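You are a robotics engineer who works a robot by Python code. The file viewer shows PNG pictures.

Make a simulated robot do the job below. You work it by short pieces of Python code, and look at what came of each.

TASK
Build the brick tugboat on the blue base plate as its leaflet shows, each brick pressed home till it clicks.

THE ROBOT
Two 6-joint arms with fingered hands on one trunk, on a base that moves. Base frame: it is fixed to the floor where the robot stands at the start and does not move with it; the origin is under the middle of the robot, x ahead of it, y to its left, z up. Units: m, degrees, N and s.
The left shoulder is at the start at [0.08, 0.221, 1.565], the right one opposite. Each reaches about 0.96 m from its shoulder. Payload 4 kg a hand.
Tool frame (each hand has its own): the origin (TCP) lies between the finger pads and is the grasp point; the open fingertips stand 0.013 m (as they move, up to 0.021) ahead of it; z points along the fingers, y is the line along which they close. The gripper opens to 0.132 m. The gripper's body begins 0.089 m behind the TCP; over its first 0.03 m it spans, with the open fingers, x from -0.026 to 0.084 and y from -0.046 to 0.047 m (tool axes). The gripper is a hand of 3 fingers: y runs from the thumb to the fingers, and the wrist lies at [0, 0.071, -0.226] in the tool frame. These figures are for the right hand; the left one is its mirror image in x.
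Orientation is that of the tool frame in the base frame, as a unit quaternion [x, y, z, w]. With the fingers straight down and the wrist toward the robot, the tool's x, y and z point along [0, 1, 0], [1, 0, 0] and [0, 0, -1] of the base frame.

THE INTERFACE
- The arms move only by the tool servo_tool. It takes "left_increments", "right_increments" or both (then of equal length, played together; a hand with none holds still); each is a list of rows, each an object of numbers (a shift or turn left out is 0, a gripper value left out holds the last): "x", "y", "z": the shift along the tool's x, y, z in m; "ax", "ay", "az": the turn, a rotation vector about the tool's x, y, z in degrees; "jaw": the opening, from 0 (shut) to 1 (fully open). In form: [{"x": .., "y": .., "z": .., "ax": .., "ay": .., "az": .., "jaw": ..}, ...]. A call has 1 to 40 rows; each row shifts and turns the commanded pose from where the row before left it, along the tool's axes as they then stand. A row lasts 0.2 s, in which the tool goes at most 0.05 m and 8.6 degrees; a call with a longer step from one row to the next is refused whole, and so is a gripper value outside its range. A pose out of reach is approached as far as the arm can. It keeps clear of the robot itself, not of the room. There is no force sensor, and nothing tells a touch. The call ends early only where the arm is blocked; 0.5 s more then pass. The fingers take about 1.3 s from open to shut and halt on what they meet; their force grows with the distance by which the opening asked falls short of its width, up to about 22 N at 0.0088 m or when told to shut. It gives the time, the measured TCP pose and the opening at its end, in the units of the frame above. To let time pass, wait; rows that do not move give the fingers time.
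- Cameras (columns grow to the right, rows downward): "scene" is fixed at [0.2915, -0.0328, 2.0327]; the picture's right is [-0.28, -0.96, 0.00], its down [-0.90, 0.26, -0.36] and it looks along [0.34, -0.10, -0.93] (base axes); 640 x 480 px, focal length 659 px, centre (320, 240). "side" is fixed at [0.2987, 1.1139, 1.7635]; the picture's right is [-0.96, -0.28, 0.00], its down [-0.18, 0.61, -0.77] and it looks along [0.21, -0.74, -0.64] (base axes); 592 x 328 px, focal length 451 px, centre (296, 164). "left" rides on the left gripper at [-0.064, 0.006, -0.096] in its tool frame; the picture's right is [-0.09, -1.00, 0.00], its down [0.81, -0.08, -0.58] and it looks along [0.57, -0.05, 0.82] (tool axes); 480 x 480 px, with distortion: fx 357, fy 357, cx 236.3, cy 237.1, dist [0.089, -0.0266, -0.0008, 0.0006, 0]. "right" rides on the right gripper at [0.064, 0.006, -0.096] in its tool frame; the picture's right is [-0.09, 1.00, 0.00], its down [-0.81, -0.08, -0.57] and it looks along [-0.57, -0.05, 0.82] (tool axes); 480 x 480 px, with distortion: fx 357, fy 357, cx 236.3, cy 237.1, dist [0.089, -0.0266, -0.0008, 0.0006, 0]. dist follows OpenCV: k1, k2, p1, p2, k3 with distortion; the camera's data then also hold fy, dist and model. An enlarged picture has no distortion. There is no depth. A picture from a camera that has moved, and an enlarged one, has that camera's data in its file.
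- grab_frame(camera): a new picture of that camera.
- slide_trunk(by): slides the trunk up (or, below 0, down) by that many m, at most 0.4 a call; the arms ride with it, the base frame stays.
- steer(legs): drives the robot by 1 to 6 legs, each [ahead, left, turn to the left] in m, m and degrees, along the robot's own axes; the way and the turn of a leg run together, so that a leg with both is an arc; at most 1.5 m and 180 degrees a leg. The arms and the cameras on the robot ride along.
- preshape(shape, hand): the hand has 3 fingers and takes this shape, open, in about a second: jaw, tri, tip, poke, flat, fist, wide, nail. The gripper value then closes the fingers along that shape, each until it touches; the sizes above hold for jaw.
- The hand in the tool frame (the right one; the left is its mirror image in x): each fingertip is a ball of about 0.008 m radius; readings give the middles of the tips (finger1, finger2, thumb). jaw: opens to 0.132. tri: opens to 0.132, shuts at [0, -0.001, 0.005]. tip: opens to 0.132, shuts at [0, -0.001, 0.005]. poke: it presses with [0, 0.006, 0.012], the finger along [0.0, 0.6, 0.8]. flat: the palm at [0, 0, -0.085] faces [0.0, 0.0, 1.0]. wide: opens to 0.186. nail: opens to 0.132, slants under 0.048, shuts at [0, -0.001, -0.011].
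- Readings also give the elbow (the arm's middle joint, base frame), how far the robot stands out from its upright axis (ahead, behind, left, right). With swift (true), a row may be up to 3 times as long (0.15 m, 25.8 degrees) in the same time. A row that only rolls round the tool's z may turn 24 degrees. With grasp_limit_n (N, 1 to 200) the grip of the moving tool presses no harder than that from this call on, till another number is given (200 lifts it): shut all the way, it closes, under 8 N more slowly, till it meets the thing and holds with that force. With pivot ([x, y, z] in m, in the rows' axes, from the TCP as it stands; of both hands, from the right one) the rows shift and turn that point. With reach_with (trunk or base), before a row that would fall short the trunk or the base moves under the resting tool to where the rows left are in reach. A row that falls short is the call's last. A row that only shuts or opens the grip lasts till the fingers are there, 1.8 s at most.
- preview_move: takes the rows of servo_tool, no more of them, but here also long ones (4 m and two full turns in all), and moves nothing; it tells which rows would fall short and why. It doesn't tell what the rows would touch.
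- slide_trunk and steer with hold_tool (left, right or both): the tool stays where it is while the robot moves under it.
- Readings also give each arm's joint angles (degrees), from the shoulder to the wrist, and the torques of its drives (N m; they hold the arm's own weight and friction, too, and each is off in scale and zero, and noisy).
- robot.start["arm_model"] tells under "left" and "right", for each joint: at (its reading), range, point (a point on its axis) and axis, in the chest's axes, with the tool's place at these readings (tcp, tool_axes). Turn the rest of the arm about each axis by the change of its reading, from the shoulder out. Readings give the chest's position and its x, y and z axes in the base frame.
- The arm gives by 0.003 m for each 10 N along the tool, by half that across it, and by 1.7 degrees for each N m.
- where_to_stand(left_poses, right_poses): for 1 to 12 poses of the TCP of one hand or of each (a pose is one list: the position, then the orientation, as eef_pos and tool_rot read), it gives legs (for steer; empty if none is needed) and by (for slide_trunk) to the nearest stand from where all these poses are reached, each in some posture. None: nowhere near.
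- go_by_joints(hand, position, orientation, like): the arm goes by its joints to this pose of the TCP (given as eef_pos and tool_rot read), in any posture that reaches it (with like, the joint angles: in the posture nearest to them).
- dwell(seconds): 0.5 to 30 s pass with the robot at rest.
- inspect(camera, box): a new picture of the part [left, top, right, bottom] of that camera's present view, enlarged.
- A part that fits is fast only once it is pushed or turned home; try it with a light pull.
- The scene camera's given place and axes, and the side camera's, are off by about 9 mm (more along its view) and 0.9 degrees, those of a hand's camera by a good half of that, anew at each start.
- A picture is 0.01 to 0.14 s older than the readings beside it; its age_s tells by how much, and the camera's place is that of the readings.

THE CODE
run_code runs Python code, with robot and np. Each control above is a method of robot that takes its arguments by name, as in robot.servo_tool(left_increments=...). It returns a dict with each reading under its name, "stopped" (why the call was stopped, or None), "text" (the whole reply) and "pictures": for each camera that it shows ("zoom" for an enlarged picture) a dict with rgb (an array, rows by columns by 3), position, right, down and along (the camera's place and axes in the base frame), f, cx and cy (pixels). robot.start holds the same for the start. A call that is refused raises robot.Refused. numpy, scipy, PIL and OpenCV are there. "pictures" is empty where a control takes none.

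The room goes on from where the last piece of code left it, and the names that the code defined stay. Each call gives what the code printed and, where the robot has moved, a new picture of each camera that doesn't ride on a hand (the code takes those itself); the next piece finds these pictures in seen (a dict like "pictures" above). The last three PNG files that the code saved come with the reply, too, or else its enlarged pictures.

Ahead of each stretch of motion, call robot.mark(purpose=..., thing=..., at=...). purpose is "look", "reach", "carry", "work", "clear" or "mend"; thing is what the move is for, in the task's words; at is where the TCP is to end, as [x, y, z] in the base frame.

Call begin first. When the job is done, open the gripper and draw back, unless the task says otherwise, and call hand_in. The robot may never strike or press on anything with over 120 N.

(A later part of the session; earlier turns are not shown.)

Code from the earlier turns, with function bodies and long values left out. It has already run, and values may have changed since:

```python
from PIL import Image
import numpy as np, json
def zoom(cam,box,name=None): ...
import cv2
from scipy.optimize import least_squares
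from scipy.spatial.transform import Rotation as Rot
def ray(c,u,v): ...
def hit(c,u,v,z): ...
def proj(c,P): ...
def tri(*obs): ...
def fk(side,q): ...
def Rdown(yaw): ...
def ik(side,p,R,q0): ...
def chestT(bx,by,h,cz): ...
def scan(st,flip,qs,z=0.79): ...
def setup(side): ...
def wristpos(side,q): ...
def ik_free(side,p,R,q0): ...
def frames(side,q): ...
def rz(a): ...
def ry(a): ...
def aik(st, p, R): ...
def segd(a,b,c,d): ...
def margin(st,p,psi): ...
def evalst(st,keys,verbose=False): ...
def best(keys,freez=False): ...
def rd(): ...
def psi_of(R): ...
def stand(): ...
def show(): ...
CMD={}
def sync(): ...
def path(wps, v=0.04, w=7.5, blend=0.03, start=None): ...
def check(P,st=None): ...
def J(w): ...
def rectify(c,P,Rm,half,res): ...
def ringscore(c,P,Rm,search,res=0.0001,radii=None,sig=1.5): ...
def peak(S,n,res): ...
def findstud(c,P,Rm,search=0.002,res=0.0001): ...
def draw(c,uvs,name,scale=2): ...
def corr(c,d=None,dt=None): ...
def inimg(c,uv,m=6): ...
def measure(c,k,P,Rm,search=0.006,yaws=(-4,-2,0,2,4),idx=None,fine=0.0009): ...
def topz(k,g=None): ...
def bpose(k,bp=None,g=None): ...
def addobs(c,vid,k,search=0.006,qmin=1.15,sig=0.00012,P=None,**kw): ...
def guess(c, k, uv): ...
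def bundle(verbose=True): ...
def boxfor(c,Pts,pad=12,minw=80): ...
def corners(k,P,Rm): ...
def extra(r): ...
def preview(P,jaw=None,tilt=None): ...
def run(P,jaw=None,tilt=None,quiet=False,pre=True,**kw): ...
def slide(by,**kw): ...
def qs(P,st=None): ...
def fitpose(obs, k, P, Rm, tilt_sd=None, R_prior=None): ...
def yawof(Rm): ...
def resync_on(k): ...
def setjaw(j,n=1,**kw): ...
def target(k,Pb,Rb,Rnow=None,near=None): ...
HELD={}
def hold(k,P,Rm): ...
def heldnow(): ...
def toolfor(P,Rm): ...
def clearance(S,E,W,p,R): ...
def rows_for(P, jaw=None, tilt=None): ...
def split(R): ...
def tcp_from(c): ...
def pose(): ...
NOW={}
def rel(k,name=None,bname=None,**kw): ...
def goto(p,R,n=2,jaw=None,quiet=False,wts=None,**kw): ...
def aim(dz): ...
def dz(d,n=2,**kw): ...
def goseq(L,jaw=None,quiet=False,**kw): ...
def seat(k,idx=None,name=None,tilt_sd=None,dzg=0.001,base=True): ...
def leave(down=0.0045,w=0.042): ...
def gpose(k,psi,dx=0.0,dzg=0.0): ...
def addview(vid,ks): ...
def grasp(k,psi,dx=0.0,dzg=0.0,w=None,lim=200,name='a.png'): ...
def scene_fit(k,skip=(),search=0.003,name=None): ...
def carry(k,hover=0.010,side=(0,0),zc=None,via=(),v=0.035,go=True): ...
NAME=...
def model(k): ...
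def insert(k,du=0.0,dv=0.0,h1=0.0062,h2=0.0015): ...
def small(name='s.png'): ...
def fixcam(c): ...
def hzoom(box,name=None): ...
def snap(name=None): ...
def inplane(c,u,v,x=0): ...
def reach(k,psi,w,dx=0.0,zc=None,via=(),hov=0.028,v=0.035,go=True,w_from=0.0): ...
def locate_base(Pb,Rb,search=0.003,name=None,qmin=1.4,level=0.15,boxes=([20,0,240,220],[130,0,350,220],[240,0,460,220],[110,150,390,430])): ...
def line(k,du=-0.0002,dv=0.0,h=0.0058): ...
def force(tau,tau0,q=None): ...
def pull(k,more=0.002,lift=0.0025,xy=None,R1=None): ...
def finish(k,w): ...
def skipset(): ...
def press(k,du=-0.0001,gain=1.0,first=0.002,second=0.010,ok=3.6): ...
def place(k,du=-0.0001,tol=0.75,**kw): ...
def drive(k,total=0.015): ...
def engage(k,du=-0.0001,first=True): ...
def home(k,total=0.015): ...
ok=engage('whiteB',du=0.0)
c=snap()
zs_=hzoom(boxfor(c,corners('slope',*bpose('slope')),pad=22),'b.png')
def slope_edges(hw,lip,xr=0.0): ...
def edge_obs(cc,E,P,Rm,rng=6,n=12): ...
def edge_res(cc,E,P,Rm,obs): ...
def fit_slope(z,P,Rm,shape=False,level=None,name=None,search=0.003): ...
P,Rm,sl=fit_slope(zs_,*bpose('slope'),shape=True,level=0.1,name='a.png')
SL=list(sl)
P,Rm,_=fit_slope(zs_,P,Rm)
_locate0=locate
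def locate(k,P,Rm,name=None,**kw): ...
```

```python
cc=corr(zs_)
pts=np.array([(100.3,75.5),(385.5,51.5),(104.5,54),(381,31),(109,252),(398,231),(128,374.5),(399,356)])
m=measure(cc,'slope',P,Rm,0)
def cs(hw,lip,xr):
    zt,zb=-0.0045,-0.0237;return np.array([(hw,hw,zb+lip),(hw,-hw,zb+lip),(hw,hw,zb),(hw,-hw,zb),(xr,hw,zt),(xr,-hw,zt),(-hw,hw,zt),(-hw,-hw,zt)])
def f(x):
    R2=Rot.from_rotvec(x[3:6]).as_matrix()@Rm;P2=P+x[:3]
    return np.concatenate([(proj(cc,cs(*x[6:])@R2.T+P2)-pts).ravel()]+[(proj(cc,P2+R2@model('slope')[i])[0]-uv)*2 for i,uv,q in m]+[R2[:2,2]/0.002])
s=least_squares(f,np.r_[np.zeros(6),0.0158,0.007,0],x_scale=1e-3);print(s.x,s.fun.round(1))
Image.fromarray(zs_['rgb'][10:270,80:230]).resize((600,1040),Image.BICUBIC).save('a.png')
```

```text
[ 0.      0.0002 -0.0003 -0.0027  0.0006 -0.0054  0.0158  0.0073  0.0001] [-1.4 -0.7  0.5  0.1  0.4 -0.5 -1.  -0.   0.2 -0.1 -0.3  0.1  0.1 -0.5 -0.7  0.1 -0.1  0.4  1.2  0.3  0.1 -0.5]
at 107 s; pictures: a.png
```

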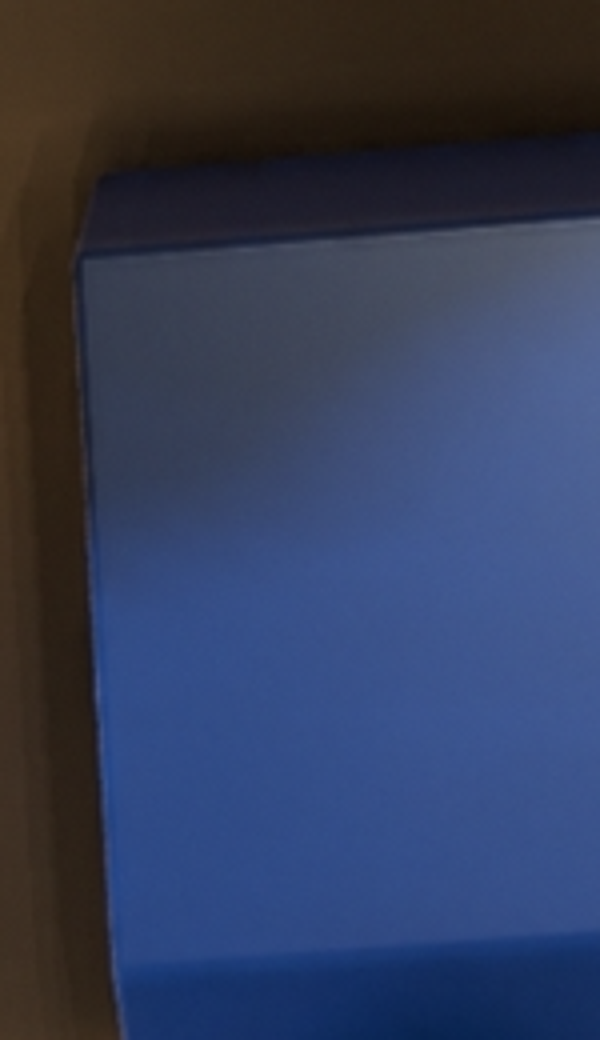

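```python
SL=[0.0158,0.0073,0.0001]
grasp('slope',144,dx=-0.0015,dzg=-0.0083,w=0.043,name='b.png')
locate('slope',*heldnow(),name='c.png');
```

```text
slope edges 96 median px 0.47 studs [-0.24 -0.02  0.01  0.66] 
  true-cmd mm [-0.4118  0.0117  1.7385] yaw diff 0.26
  slope edges 90 median px 0.3 studs [ 0.11  0.78 -0.03  0.9 ] 
 before closing
  in tool mm [ 0.431   0.7125 -8.0662] up in tool [ 0.0065 -0.0051 -1.    ] x axis in tool [ 1.     -0.0041  0.0066]
t 109.5 p [ 0.6368 -0.1518  0.7742] psi 144.08 z-axis [ 0.0027  0.0007 -1.    ] w 0.0295 stopped None
  q [-27.9, -5.2, 0.0, 100.5, -39.2, -86.7, -101.9] tau [0.6, 7.4, 0.65, 6.26, -0.81, 0.21, 0.06] tips [[0.0122, 0.0218, 0.005], [-0.0113, 0.0215, 0.0048], [-0.0002, -0.0211, 0.0027]]
{}
  slope edges 87 median px 0.46 studs [0.39 1.32 0.03 1.25] 
  in tool mm [ 0.3059  0.4776 -9.4675] up in tool [ 0.001   0.0306 -0.9995] x axis in tool [0.9999 0.0102 0.0013]
  slope edges 86 median px 0.44 studs [0.4  1.07 0.01 1.19]
at 110 s; pictures: scene, side, b.png, c.png
```

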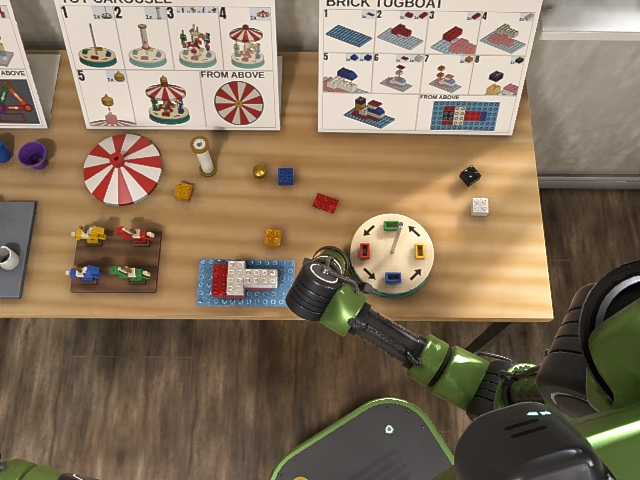

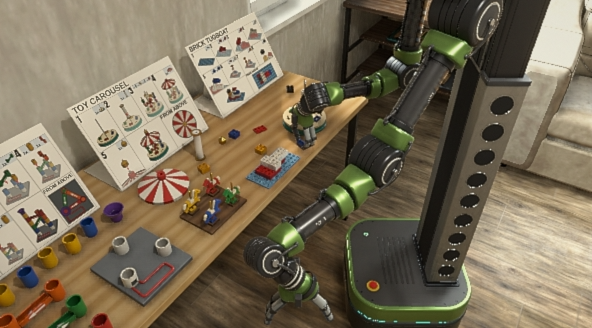

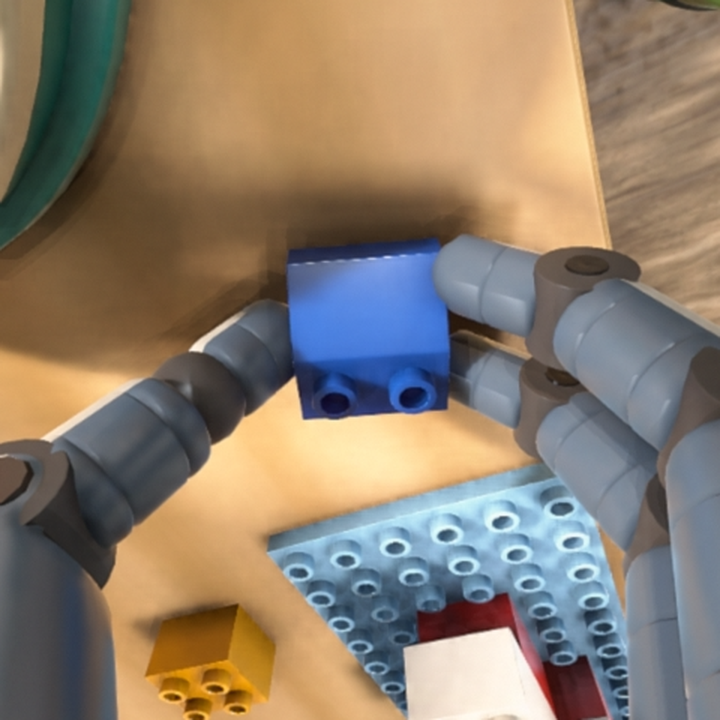

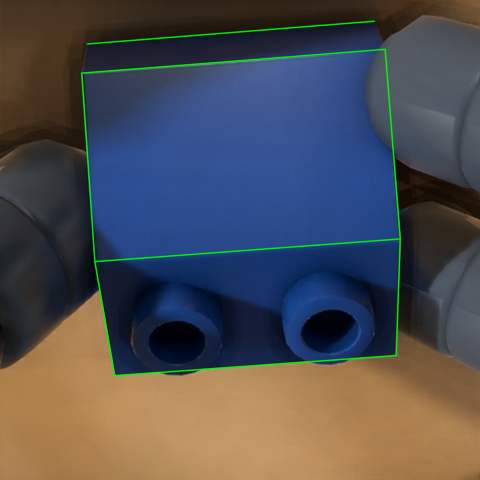

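```python
scene_fit('base',skip=skipset())
carry('slope',hover=0.0085,zc=0.845)
e,a=NOW['e'],NOW['a']
ok=engage('slope',first=not(max(abs(e[:2]))<0.7 and abs(a).max()<0.8))
locate('slope',*heldnow(),name='c.png');print(ok)
```

```text
scene base 38 shift mm [-1.37  0.13] turn -0.17 err 0.16
rows 7 min margin (np.float64(21.4), array([ 0.6435, -0.1372,  0.8445]), 148, array([ -28.,   -2.,  109.,  -39.,  -94., -112.])) min clearance 0.088
t 111.5 p [ 0.6854 -0.0467  0.8279] psi 163.22 z-axis [-0.0265  0.0067 -0.9996] w 0.0296 stopped None
  q [-31.9, 8.9, 0.0, 93.7, -34.0, -84.3, -118.4] tau [0.6, 12.88, 0.61, 7.29, -0.56, 0.35, 0.1] tips [[0.0122, 0.0218, 0.005], [-0.0113, 0.0215, 0.0048], [-0.0002, -0.0211, 0.0027]]
  cmd-meas mm [-1.1262 -1.3648 -1.6921]
  base studs 50 (on bricks 9) err (0.1, 0.99) P [ 0.6988 -0.0031  0.7701] yaw -107.36 up [-0.0007 -0.0015  1.    ]
  slope edges 79 median px 0.62 studs [ 0.04  3.54 -0.    3.84] 
  in tool mm [-0.0577  0.5193 -9.5999] up in tool [-0.0235  0.0322 -0.9992] x axis in tool [ 0.9997  0.0075 -0.0232]
  >> offset U,V,up mm [-2.58 -0.02  9.87] turn deg [ 0.27 -1.5   0.19]
  base studs 45 (on bricks 10) err (0.08, 0.82) P [ 0.6973 -0.0034  0.7705] yaw -107.29 up [-0.0009 -0.0027  1.    ]
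  slope edges 74 median px 0.54 studs [ 0.02  0.06 -0.03  4.32] 
  in tool mm [  0.1049   0.5737 -10.2312] up in tool [-0.1026  0.0295 -0.9943] x axis in tool [ 0.9946  0.0191 -0.1021]
  >> offset U,V,up mm [ 0.87 -0.15  5.85] turn deg [-0.36 -4.57 -0.3 ]
  base studs 46 (on bricks 10) err (0.08, 0.75) P [ 0.699  -0.0045  0.7702] yaw -107.11 up [-0.0008 -0.003   1.    ]
  slope edges 73 median px 0.72 studs [-0.07 -0.03  0.17  4.6 ] 
  in tool mm [ -0.0112   0.7354 -10.8123] up in tool [-0.1368  0.03   -0.9901] x axis in tool [ 0.9904  0.0244 -0.1361]
  >> offset U,V,up mm [ 0.32 -0.23  4.35] turn deg [ 0.08 -4.7  -0.72]
  F [-1.1235  2.4103 -6.594 ]
  slope edges 73 median px 0.79 studs [-0.17 -0.05  0.09  4.61] 
False
at 113 s; pictures: scene, side, a.png, s.png, c.png
```

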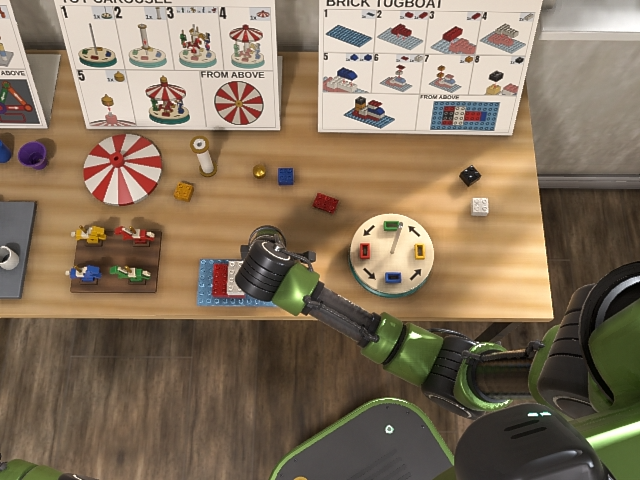

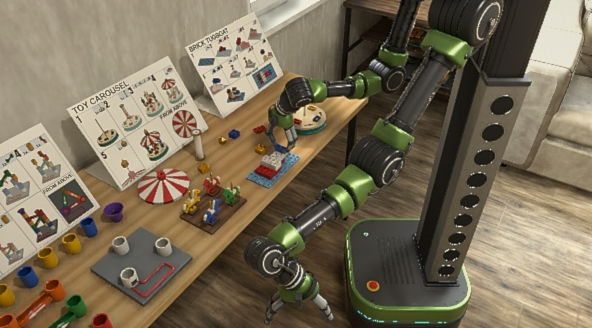

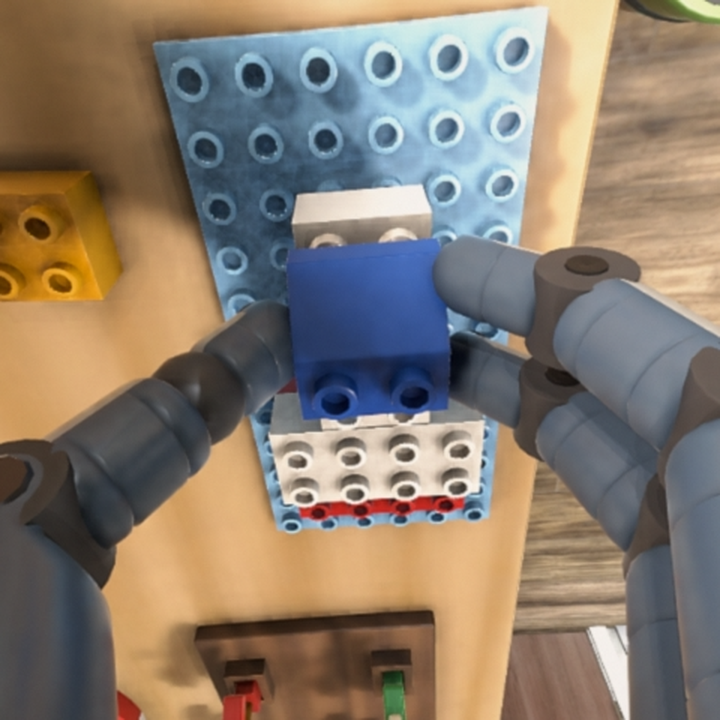

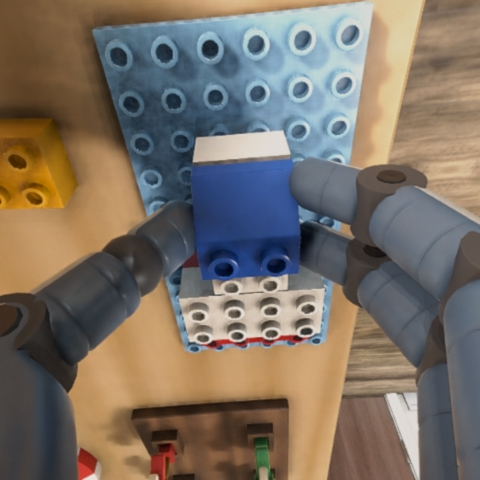

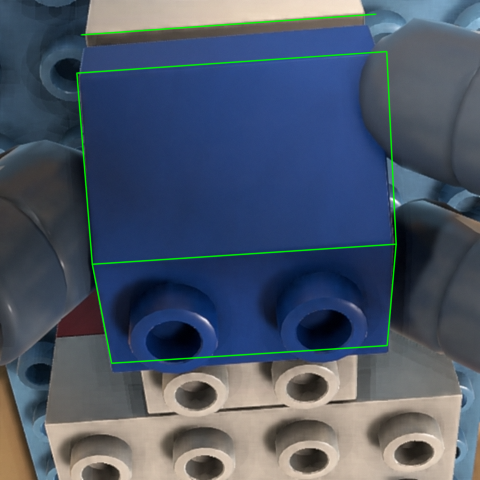

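```python
def edge_obs(cc,E,P,Rm,rng=6,n=14):
    f32=cc['rgb'].astype(np.float32);bl=cv2.GaussianBlur((f32[...,2]-f32[...,0])/(f32[...,2]+f32[...,0]+12),(0,0),0.9)
    im=cv2.GaussianBlur(np.sqrt(f32+4),(0,0),1.2);out=[];cen=proj(cc,P+Rm@np.array([0,0,-0.009]))[0]
    for j,(a,b) in enumerate(E):
        ua,ub=proj(cc,np.array([P+Rm@a,P+Rm@b]));t=(ub-ua)/np.linalg.norm(ub-ua);nn=np.array([-t[1],t[0]])
        if nn@((ua+ub)/2-cen)<0: nn=-nn
        for f in np.linspace(0.04,0.96,n):
            u=proj(cc,P+Rm@(a+(b-a)*f))[0]
            if not inimg(cc,u,rng+3): continue
            if j==3 and (0.07<f<0.43 or 0.57<f<0.93): continue
            s=np.arange(-rng-1,rng+1.01,0.25);g=np.arange(-3,4)
            xy=(u-0.5+s[:,None,None]*nn+g[None,:,None]*t).astype(np.float32)
            if j<2:
                if rng>5: continue
                pr=cv2.remap(im,xy[...,0],xy[...,1],cv2.INTER_LINEAR).mean(1);d=np.linalg.norm(pr[4:]-pr[:-4],axis=1);thr=0.12
            else:
                pr=cv2.remap(bl,xy[...,0],xy[...,1],cv2.INTER_LINEAR).mean(1);d=pr[:-4]-pr[4:];thr=0.03
            i=d.argmax()
            if 0<i<len(d)-1 and d[i]>thr: out.append((j,u+nn*s[i+2]))
    return out
p,R=pose();HELD['P']=np.array([0.3,0.5,-9.6])*1e-3;HELD['R']=Rot.from_rotvec([0.03,0,0]).as_matrix().T@np.diag([1.,-1,-1])
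print(HELD['R'])
for i in range(2): rel('slope',name='c.png')
```

```text
[[ 1.      0.      0.    ]
 [ 0.     -0.9996 -0.03  ]
 [ 0.      0.03   -0.9996]]
  base studs 46 (on bricks 10) err (0.08, 0.8) P [ 0.699  -0.0045  0.7702] yaw -107.11 up [-0.0008 -0.0029  1.    ]
  slope edges 83 median px 0.26 studs [-0.39  0.06 -0.06 -0.03] 
  in tool mm [ 0.0088  0.6097 -9.3024] up in tool [-0.0052  0.0376 -0.9993] x axis in tool [ 0.9999  0.0149 -0.0047]
  >> offset U,V,up mm [ 0.25 -0.15  2.84] turn deg [ 0.4   2.87 -0.41]
  base studs 46 (on bricks 10) err (0.07, 0.73) P [ 0.699  -0.0045  0.7702] yaw -107.11 up [-0.0007 -0.003   1.    ]
  slope edges 84 median px 0.39 studs [-0.33  0.1  -0.06 -0.  ] 
  in tool mm [ 0.023   0.6214 -9.3127] up in tool [-0.0044  0.0385 -0.9992] x axis in tool [ 0.9999  0.0154 -0.0038]
  >> offset U,V,up mm [ 0.27 -0.16  2.85] turn deg [ 0.45  2.91 -0.44]
at 113 s; pictures: c.png
```

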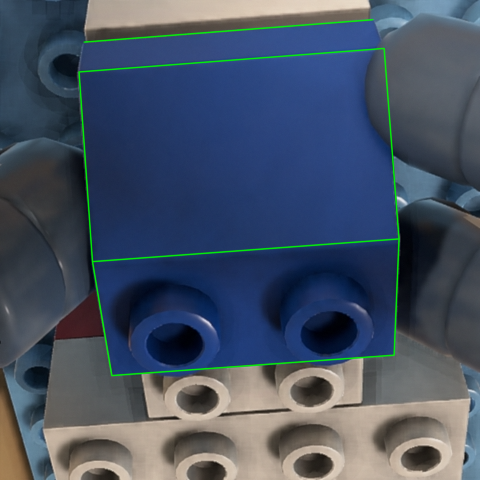

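```python
robot.mark(purpose='mend',thing='blue slope brick',at=[float(x) for x in aim(0)[0]])
p1,R1=aim(0.003)
goto(p1+[0,0,0.001],R1,3);print(force(rd()['right_joint torques'],NOW['t0'])[0]);e,a=rel('slope',name='c.png')
if e[2]<3.7 and abs(a[:2]).max()<1.5 and abs(e[:2]).max()<0.8:
    home('slope',total=0.012);locate('slope',*heldnow(),name='c.png')
```

```text
t 114.3 p [ 0.6847 -0.0508  0.8227] psi 163.75 z-axis [-0.0332  0.0188 -0.9993] w 0.0296 stopped None
  q [-31.2, 8.2, 0.0, 93.5, -33.0, -82.8, -118.7] tau [0.51, 11.13, 0.48, 5.59, -0.79, -0.15, -0.15] tips [[0.0115, 0.0217, 0.0044], [-0.0113, 0.0215, 0.0048], [-0.0002, -0.0211, 0.0027]]
  cmd-meas mm [-0.8739  0.9165 -2.9007]
[ 2.4453  0.7015 -2.9789]
  base studs 44 (on bricks 10) err (0.06, 0.97) P [ 0.6986 -0.0054  0.772 ] yaw -107.08 up [-0.0004 -0.0022  1.    ]
  slope edges 81 median px 0.29 studs [-0.23 -0.05 -0.07 -0.02] 
  in tool mm [ 0.3488  0.5095 -9.3509] up in tool [ 0.022   0.0417 -0.9989] x axis in tool [0.9995 0.0217 0.0229]
  >> offset U,V,up mm [-0.15 -0.04  2.54] turn deg [ 0.24  1.64 -0.48]
at 114 s; pictures: scene, side, c.png
```

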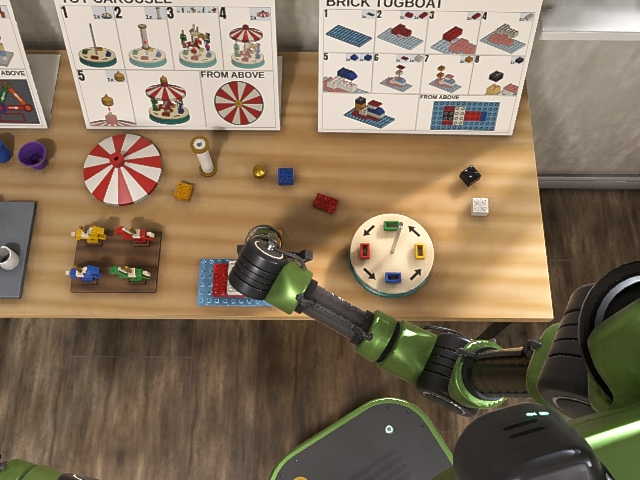

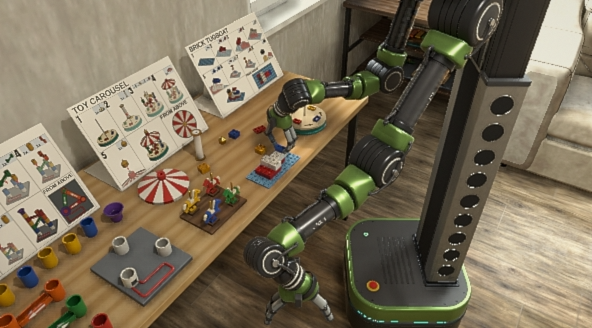

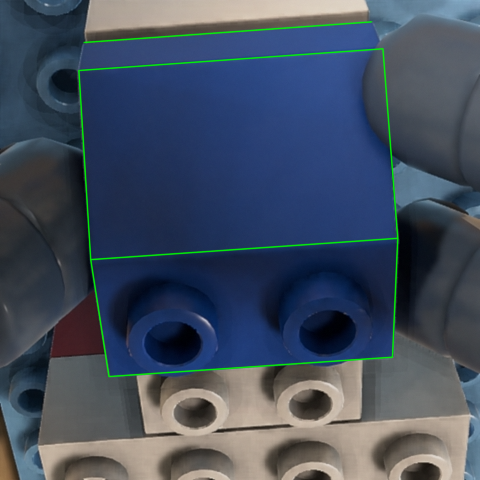

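```python
LEAN=np.array([0.03,-0.08,-1]);e,a=drive('slope',0.011);locate('slope',*heldnow(),name='c.png');LEAN=np.array([0.18,-0.08,-1])
```

```text
t 115.5 p [ 0.6846 -0.0499  0.8155] psi 163.90 z-axis [-0.0266  0.0186 -0.9995] w 0.0304 stopped None
  q [-31.3, 8.3, 0.0, 92.5, -33.3, -81.9, -118.1] tau [0.05, 5.27, 0.22, 0.51, 0.57, 0.21, 0.21] tips [[0.0113, 0.0209, 0.0041], [-0.0113, 0.0215, 0.0048], [-0.0001, -0.021, 0.0023]]
  cmd-meas mm [-1.6876 -0.0608 -6.6323]
  F [ -1.8277   0.9096 -19.2774]
  base studs 44 (on bricks 10) err (0.09, 0.89) P [ 0.6985 -0.0047  0.7689] yaw -106.98 up [-0.0019 -0.0025  1.    ]
  slope edges 82 median px 0.32 studs [-0.16 -0.09 -0.02 -0.04] 
  in tool mm [  0.2917   0.3564 -10.3589] up in tool [ 0.0141  0.0362 -0.9992] x axis in tool [0.9997 0.0179 0.0147]
  >> offset U,V,up mm [-0.47 -0.09 -0.58] turn deg [ 0.22  1.24 -0.19]
  slope edges 81 median px 0.33 studs [-0.13 -0.13 -0.04 -0.05]
at 116 s; pictures: scene, side, s.png, c.png
```

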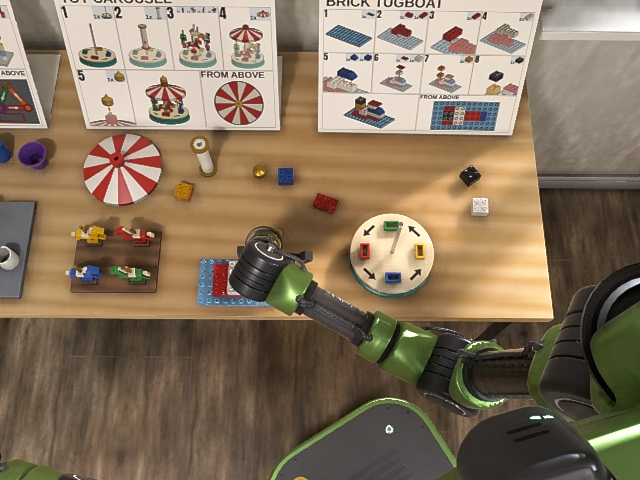

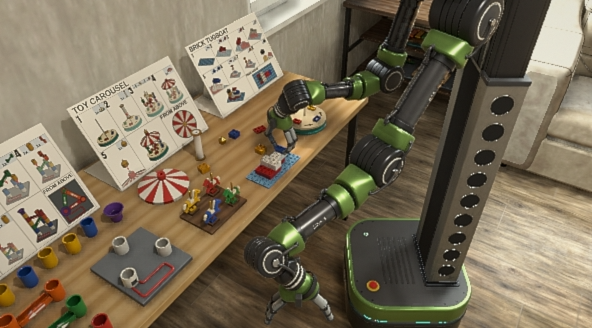

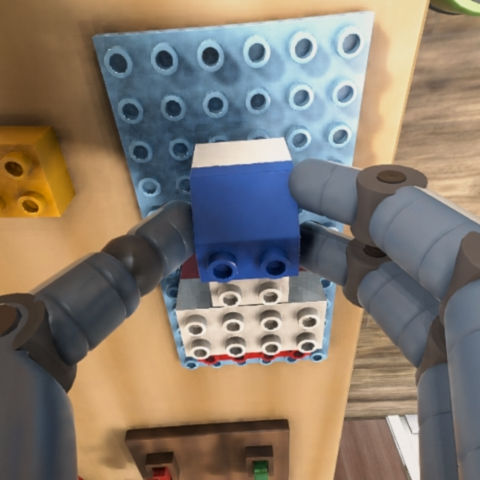

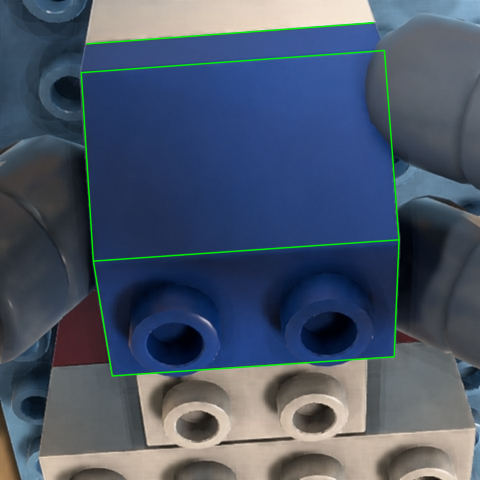

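```python
pull('slope',more=0.003,lift=0.004,xy=(NOW['pre'][0]-NOW['base'][1][:,0]*0.0006)[:2]);locate('slope',*heldnow(),name='c.png');
```

```text
t 117.2 p [ 0.6847 -0.0486  0.8193] psi 163.95 z-axis [-0.0353  0.0157 -0.9993] w 0.0313 stopped None
  q [-31.3, 8.3, 0.0, 93.2, -33.1, -82.7, -118.7] tau [1.07, 13.74, 0.91, 7.38, -0.61, 0.36, 0.0] tips [[0.012, 0.022, 0.0035], [-0.0113, 0.0215, 0.0048], [-0.0001, -0.021, 0.0023]]
  cmd-meas mm [-0.6886 -0.7022  1.1503]
  base studs 45 (on bricks 10) err (0.08, 1.01) P [ 0.6983 -0.0037  0.7716] yaw -106.89 up [-0.0044  0.0077  1.    ]
  slope edges 82 median px 0.27 studs [-0.21 -0.07 -0.   -0.04] 
  in tool mm [ 0.1014  0.9308 -9.6329] up in tool [ 0.0082  0.0498 -0.9987] x axis in tool [0.9998 0.0178 0.0091]
  >> offset U,V,up mm [-0.54 -0.12 -0.56] turn deg [ 0.27  1.13 -0.22]
  plate rose under the brick, mm 3.1
  slope edges 80 median px 0.25 studs [-0.14 -0.15  0.01 -0.04]
at 117 s; pictures: scene, side, s.png, c.png
```

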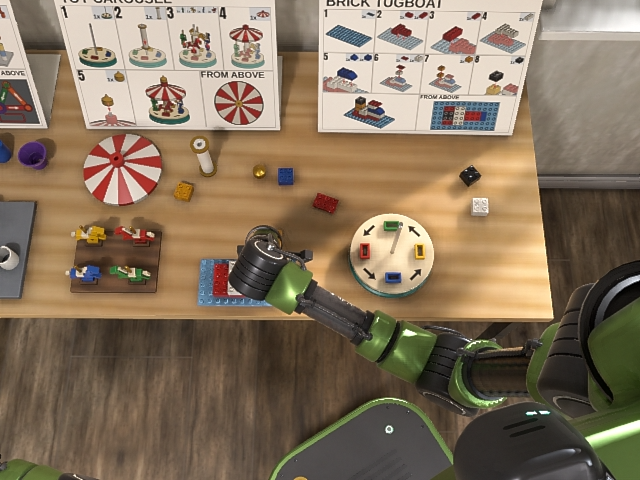

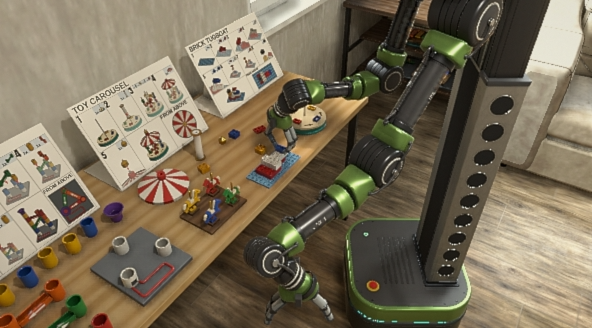

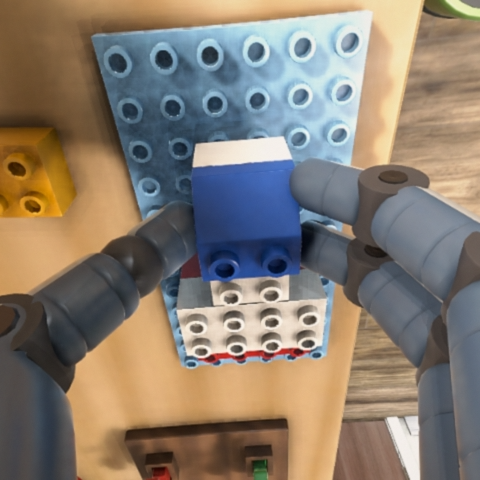

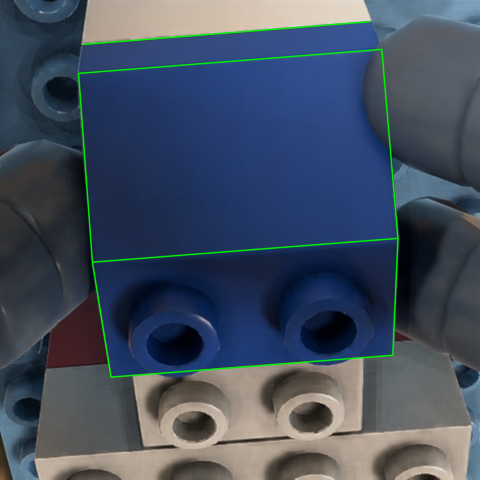

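```python
finish('slope',0.043)
reach('blue',165,0.045,dx=-0.001,zc=0.862,v=0.04)
grasp('blue',165,dx=-0.0012,dzg=-0.002,w=0.043,name='b.png')
scene_fit('base',skip=skipset())
carry('blue',hover=0.009,side=(-0.003,0),zc=0.865,v=0.04);
```

```text
rows 10 min margin (np.float64(28.9), array([ 0.6953, -0.0549,  0.8592]), 164, array([ -31.,    9.,   98.,  -35.,  -86., -122.])) min clearance 0.092
t 121.4 p [ 0.8979 -0.1396  0.8102] psi 164.86 z-axis [-0.0009 -0.0018 -1.    ] w 0.0446 stopped None
  q [-9.3, 28.1, 0.0, 62.9, -27.9, -60.9, -133.5] tau [0.18, 18.91, 0.52, 7.15, -0.62, 0.51, 0.1] tips [[0.0124, 0.0299, 0.0055], [-0.012, 0.0303, 0.0051], [0.0006, -0.0312, 0.0041]]
  cmd-meas mm [0.8761 0.389  0.2094]
  blue studs 4 err px (0.12, 0.28) q 1.59
  true-cmd mm [-1.9082 -0.4229 -0.0014] yaw diff -0.1
  blue studs 4 err px (0.08, 0.17) q 1.62
 before closing
  in tool mm [ 3.3313  0.4962 -1.9988] up in tool [ 0.0038  0.0006 -1.    ] x axis in tool [ 1.     -0.002   0.0038]
t 124.3 p [ 0.8998 -0.1372  0.7806] psi 164.82 z-axis [-0.0004 -0.0016 -1.    ] w 0.029 stopped None
  q [-9.4, 29.7, 0.0, 55.1, -29.8, -55.6, -129.9] tau [0.6, 19.47, 0.27, 7.27, -0.5, 0.39, 0.03] tips [[0.0121, 0.0245, 0.0047], [-0.0121, 0.0222, 0.005], [0.0, -0.0197, 0.0031]]
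{}
  blue studs 4 err px (0.04, 0.09) q 1.55
  in tool mm [ 3.6241  1.522  -3.1521] up in tool [-0.0026  0.0426 -0.9991] x axis in tool [ 0.9996  0.0299 -0.0014]
  scene base 38 shift mm [ 0.32 -1.7 ] turn 0.42 err 0.14
rows 10 min margin (np.float64(30.0), array([ 0.6973, -0.0135,  0.8505]), 165, array([ -34.,   14.,   91.,  -36.,  -85., -119.])) min clearance 0.090
t 126.9 p [ 0.6964 -0.014   0.8319] psi 164.86 z-axis [-0.0432  0.0098 -0.999 ] w 0.0289 stopped None
  q [-33.1, 14.0, 0.0, 88.1, -33.1, -84.1, -118.6] tau [0.64, 14.69, 0.5, 7.43, -0.49, 0.33, 0.1] tips [[0.0121, 0.0245, 0.0047], [-0.0121, 0.0222, 0.005], [0.0, -0.0197, 0.0031]]
  cmd-meas mm [0.7438 0.5887 1.0608]
  base studs 41 (on bricks 9) err (0.14, 1.04) P [ 0.6978 -0.0048  0.7688] yaw -106.89 up [0.0004 0.0026 1.    ]
  blue studs 4 err px (0.03, 0.06) q 1.55
  in tool mm [ 3.4991  1.2871 -3.0154] up in tool [-0.0028  0.0365 -0.9993] x axis in tool [ 0.9996  0.0278 -0.0018]
  >> offset U,V,up mm [-3.07  0.27  8.54] turn deg [-0.46 -0.13  0.16]
at 127 s; pictures: scene, side, b.png, a.png
```

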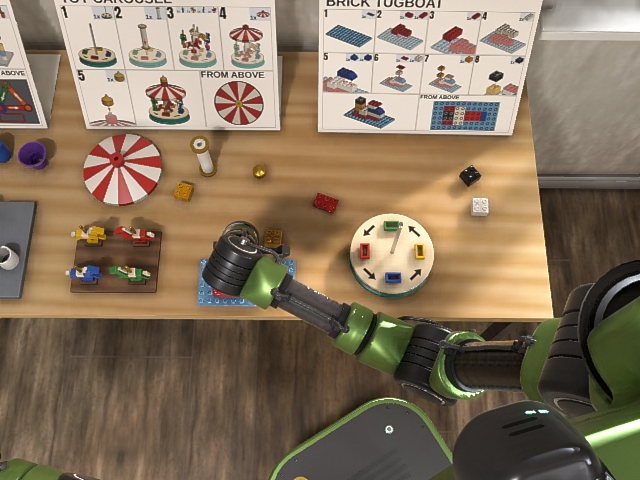

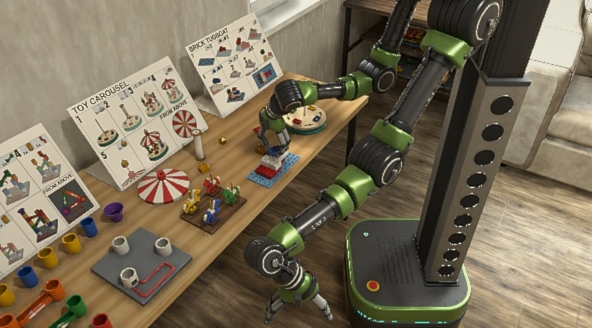

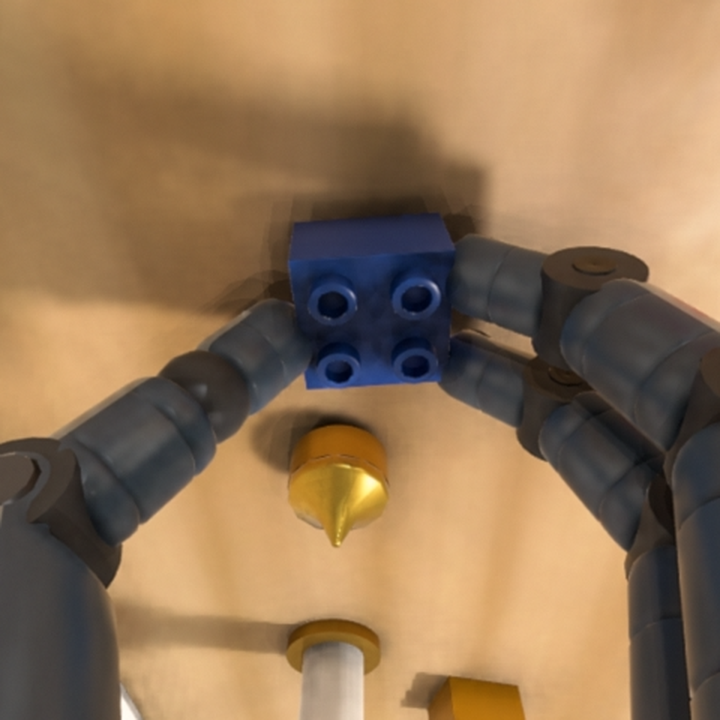

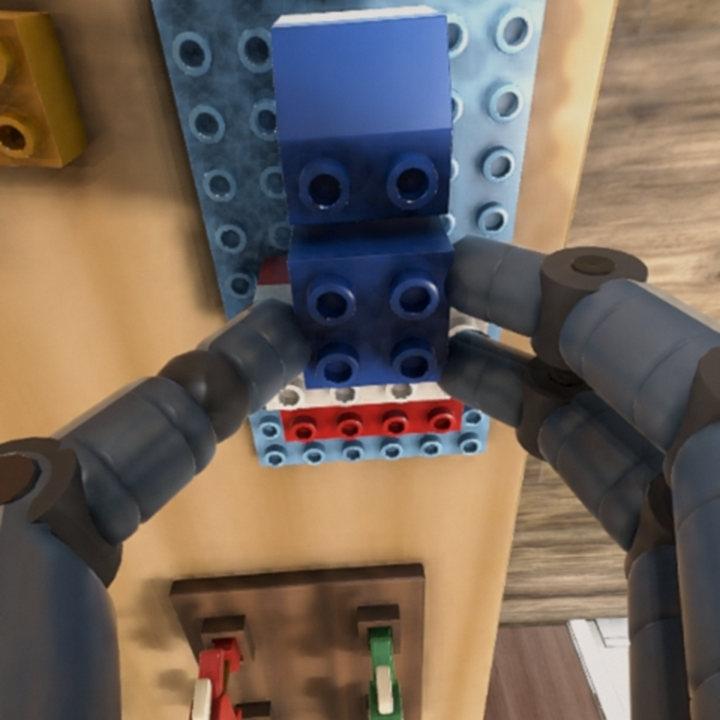

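```python
def setlean(extra=0.0):
    global LEAN
    LEAN=np.array([0.17+0.045*HELD['P'][0]*1e3+extra,-0.08,-1]);print('lean',LEAN)
ok=engage('blue',du=-0.0002)
if ok:
    setlean();e,a=drive('blue',0.013)
    if e[2]<0.35 and abs(a[:2]).max()<0.9: pull('blue',lift=0.0035)
    else: print('NOT HOME')
```

```text
base studs 40 (on bricks 9) err (0.12, 1.07) P [ 0.698  -0.0045  0.7695] yaw -106.92 up [0.0005 0.0006 1.    ]
  blue studs 4 err px (0.02, 0.04) q 1.58
  in tool mm [ 3.5427  1.2374 -3.0921] up in tool [-0.0047  0.035  -0.9994] x axis in tool [ 0.9996  0.027  -0.0038]
  >> offset U,V,up mm [-0.19 -0.31  5.78] turn deg [-0.11  0.17  0.21]
  base studs 37 (on bricks 9) err (0.17, 1.04) P [ 0.699  -0.0061  0.7687] yaw -106.89 up [0.0003 0.0018 1.    ]
  blue studs 4 err px (0.02, 0.04) q 1.57
  in tool mm [ 3.4839  1.1743 -3.1741] up in tool [-0.0103  0.0326 -0.9994] x axis in tool [ 0.9995  0.0286 -0.0093]
  >> offset U,V,up mm [-0.38  0.02  3.34] turn deg [-0.21 -0.15  0.15]
  F [-0.5029  0.0799 -1.2681]
lean [ 0.3268 -0.08   -1.    ]
t 129.4 p [ 0.6956 -0.0177  0.8224] psi 164.43 z-axis [-0.0261  0.0188 -0.9995] w 0.0291 stopped None
  q [-33.0, 13.0, 0.0, 87.5, -33.7, -82.1, -117.0] tau [2.24, 3.68, 0.44, 0.69, -0.52, -0.72, -0.18] tips [[0.0122, 0.0223, 0.0034], [-0.0121, 0.0222, 0.005], [0.0, -0.0197, 0.0031]]
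  cmd-meas mm [-1.6145 -2.3188 -8.5053]
  F [  3.4549   2.135  -17.4895]
  base studs 33 (on bricks 8) err (0.19, 1.01) P [ 0.6984 -0.0055  0.7695] yaw -106.89 up [-0.0008  0.0007  1.    ]
  blue studs 4 err px (0.02, 0.04) q 1.57
  in tool mm [ 3.299   1.1525 -4.2999] up in tool [-0.0069  0.0288 -0.9996] x axis in tool [ 0.9997  0.0229 -0.0062]
  >> offset U,V,up mm [-0.22  0.01 -0.46] turn deg [-0.14  0.27 -0.  ]
t 130.9 p [ 0.6962 -0.0171  0.8268] psi 164.39 z-axis [-0.0315  0.0106 -0.9994] w 0.0294 stopped None
  q [-33.2, 13.3, 0.0, 87.8, -34.0, -83.0, -117.5] tau [-0.11, 15.04, 0.71, 7.44, -0.72, 0.3, 0.13] tips [[0.0125, 0.0234, 0.0055], [-0.0121, 0.0222, 0.005], [-0.0008, -0.0204, 0.0024]]
  cmd-meas mm [0.0166 0.8683 0.1198]
  base studs 34 (on bricks 9) err (0.18, 0.83) P [ 0.6994 -0.006   0.7728] yaw -107.19 up [-0.0185  0.0202  0.9996]
  blue studs 4 err px (0.02, 0.04) q 1.56
  in tool mm [ 3.4443  1.7732 -3.3773] up in tool [-0.0114  0.0542 -0.9985] x axis in tool [ 0.9996  0.0271 -0.0099]
  >> offset U,V,up mm [-0.21  0.01 -0.43] turn deg [-0.14  0.27  0.04]
  plate rose under the brick, mm 3.5
at 131 s; pictures: scene, side, s.png
```

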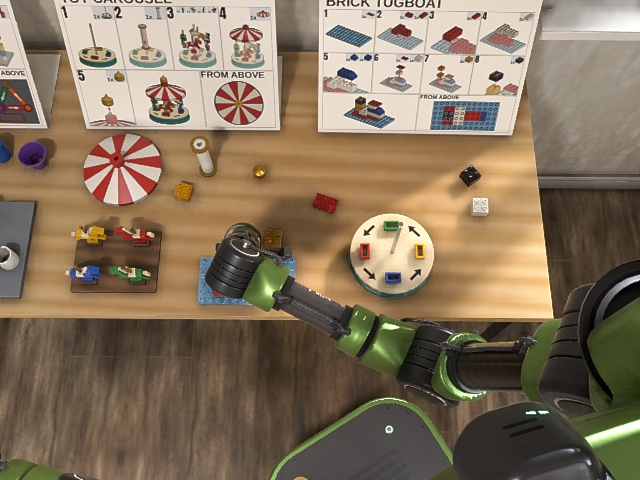

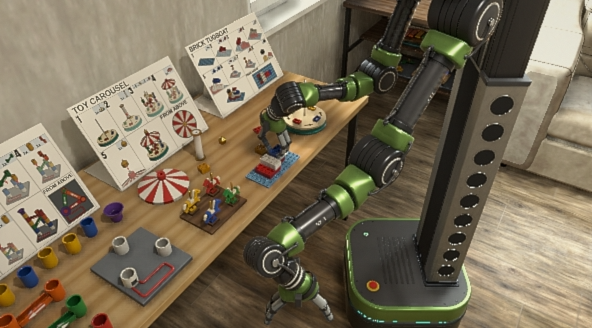

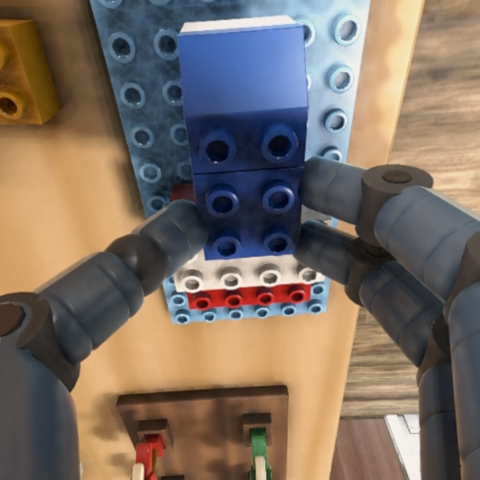

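```python
finish('blue',0.043)
via=[([0.815,-0.19,0.868],142),([0.80,-0.39,0.855],105)]
P=reach('white22',71,0.045,zc=0.868,via=via,go=False,v=0.045);qs(P);print(preview(P))
```

```text
rows 17 min margin (np.float64(11.2), array([ 0.7192, -0.506 ,  0.8299]), 71, array([  27.,    8.,   95.,  -41., -104.,  -93.])) min clearance 0.061
[ 0.6981 -0.0173  0.8416] 163 [ -34.   13.   89.  -36.  -84. -117.] 0.184
[ 0.7105 -0.0356  0.8678] 160 [ -31.   14.   93.  -36.  -89. -119.] 0.175
[ 0.735  -0.0719  0.868 ] 156 [ -26.   13.   94.  -36.  -88. -119.] 0.145
[ 0.7596 -0.1082  0.868 ] 151 [ -21.   14.   93.  -36.  -88. -120.] 0.119
[ 0.7842 -0.1445  0.868 ] 147 [ -16.   14.   92.  -35.  -87. -121.] 0.101
[ 0.8076 -0.1814  0.8679] 143 [ -11.   16.   91.  -35.  -86. -121.] 0.093
[ 0.8125 -0.2227  0.8659] 136 [  -7.   15.   91.  -36.  -88. -119.] 0.076
[ 0.8096 -0.2622  0.8633] 129 [  -3.   14.   93.  -37.  -89. -116.] 0.063
[ 0.8066 -0.3017  0.8607] 121 [   2.   13.   93.  -38.  -91. -114.] 0.062
[ 0.8037 -0.3411  0.8582] 114 [   6.   13.   93.  -39.  -93. -112.] 0.061
[ 0.7996 -0.3795  0.8555] 107 [  11.   13.   93.  -39.  -94. -109.] 0.061
[ 0.7867 -0.409   0.8521] 99 [  14.   12.   93.  -40.  -96. -106.] 0.066
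[ 0.7694 -0.4339  0.8484] 92 [  17.   10.   95.  -41.  -99. -103.] 0.071
[ 0.752  -0.4589  0.8446] 85 [  20.    9.   95.  -41. -101. -100.] 0.079
[ 0.7347 -0.4838  0.8409] 78 [  24.    8.   96.  -41. -103.  -97.] 0.091
[ 0.7192 -0.506   0.8299] 71 [  27.    8.   95.  -41. -104.  -93.] 0.1
[ 0.7184 -0.5072  0.8104] 71 [  28.    7.   92.  -41. -101.  -91.] 0.094
every row is in reach
right fingertips at the last pose, as now bent (base frame): [[0.715, -0.475, 0.807], [0.738, -0.482, 0.807], [0.707, -0.534, 0.808]]
at 132 s; pictures: scene, side
```

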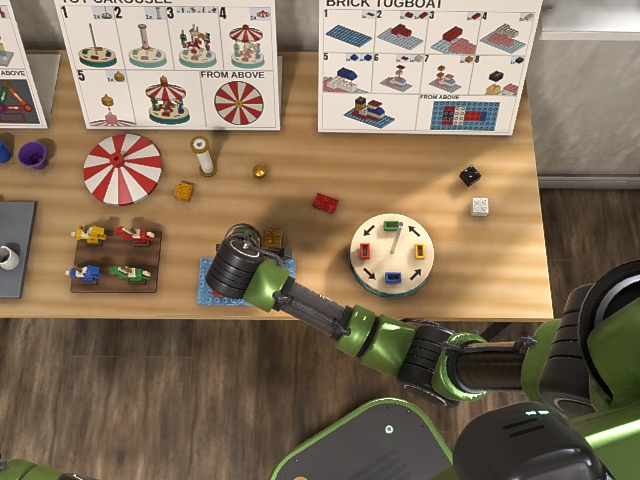

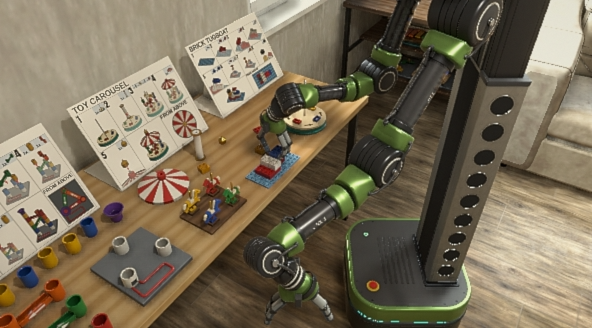

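```python
def resync_on(k,gain=0.65):
    P0,R0=bpose(k);P,Rm=locate(k,P0,R0,tilt_sd=0.1,R_prior=np.eye(3));p,R=pose()
    t=p+(P0-P);print('  true-cmd mm',(t-CMD['p'])*1e3,'yaw diff',round((yawof(Rm)-yawof(R0)+180)%360-180,2));CMD['p']=CMD['p']+gain*(t-CMD['p'])
    return P,Rm
reach('white22',71,0.045,zc=0.868,via=via,v=0.045)
grasp('white22',71,dx=0.0,dzg=-0.002,w=0.043,name='b.png')
scene_fit('base',skip=skipset())
via2=[([0.80,-0.39,0.86],105),([0.815,-0.19,0.88],142)]
Pb,Rb=bpose('base');Pt,Rt=target('white22',Pb,Rb,Rdown(163)@HELD['R']);pt,Rtool=toolfor(Pt,Rt);ps,tl=split(Rtool);NOW['base']=(Pb,Rb);CMD['p']=pose()[0];p0=CMD['p']
P=path([([p0[0],p0[1],0.835],73)]+via2+[([pt[0],pt[1],0.882],ps),(pt+[0,0,0.0085],ps)],v=0.045,blend=0.022);check(P)
robot.mark(purpose='carry',thing=NAME['white22'],at=[float(x) for x in pt])
run(P,tilt=tl);snap('a.png');rel('white22');
```

```text
rows 17 min margin (np.float64(11.2), array([ 0.7192, -0.506 ,  0.8299]), 71, array([  27.,    8.,   95.,  -41., -104.,  -93.])) min clearance 0.061
t 136.5 p [ 0.7167 -0.5072  0.8097] psi 70.87 z-axis [ 0.0048 -0.003  -1.    ] w 0.0436 stopped None
  q [27.3, 6.7, 0.0, 93.3, -40.7, -101.7, -91.0] tau [0.13, 11.44, 0.52, 6.93, -0.77, 0.05, 0.04] tips [[0.0126, 0.0297, 0.0045], [-0.0126, 0.0307, 0.0053], [-0.0001, -0.0319, 0.0054]]
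  cmd-meas mm [ 1.6737 -0.0128  0.7184]
  white22 studs 4 err px (0.02, 0.06) q 1.67
  true-cmd mm [-0.666   0.8715 -0.0719] yaw diff 0.09
  white22 studs 4 err px (0.02, 0.04) q 1.68
 before closing
  in tool mm [-0.9731  0.0171 -1.519 ] up in tool [-0.0028 -0.001  -1.    ] x axis in tool [ 0.0026 -1.      0.001 ]
t 138.9 p [ 0.7173 -0.5067  0.7808] psi 70.83 z-axis [ 0.0038 -0.0014 -1.    ] w 0.028 stopped None
  q [27.4, 6.6, 0.0, 88.5, -40.1, -98.0, -87.9] tau [0.55, 11.74, 0.29, 6.82, -0.69, -0.07, 0.05] tips [[0.0123, 0.0223, 0.0052], [-0.012, 0.0231, 0.0045], [-0.0007, -0.02, 0.0022]]
{}
  white22 studs 4 err px (0.02, 0.02) q 1.64
  in tool mm [-0.9168  1.6346 -2.7514] up in tool [ 0.0099  0.0431 -0.999 ] x axis in tool [ 0.0088 -0.999  -0.043 ]
  scene base 36 shift mm [ 1.39 -0.11] turn -0.3 err 0.16
rows 17 min margin (np.float64(12.3), array([ 0.7235, -0.4979,  0.8348]), 75, array([  26.,    7.,   96.,  -41., -103.,  -96.])) min clearance 0.064
t 143.0 p [ 0.6963 -0.0198  0.8534] psi 163.37 z-axis [-0.0419  0.0056 -0.9991] w 0.0283 stopped None
  q [-32.9, 13.9, 0.0, 91.5, -33.7, -87.7, -119.6] tau [0.45, 14.29, 0.34, 7.11, -0.55, 0.34, 0.13] tips [[0.0123, 0.0223, 0.0052], [-0.0122, 0.0218, 0.005], [-0.0007, -0.02, 0.0022]]
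  cmd-meas mm [ 0.1964 -1.0612 -1.3464]
  base studs 37 (on bricks 4) err (0.08, 0.96) P [ 0.7002 -0.004   0.7703] yaw -107.17 up [0.0011 0.0003 1.    ]
  white22 studs 4 err px (0.13, 0.23) q 1.53
  in tool mm [-1.02    1.3697 -2.9861] up in tool [ 0.0099  0.0329 -0.9994] x axis in tool [ 0.0064 -0.9994 -0.0328]
  >> offset U,V,up mm [-0.69 -0.4   9.36] turn deg [-0.45  0.22  0.19]
at 143 s; pictures: scene, side, b.png, a.png
```

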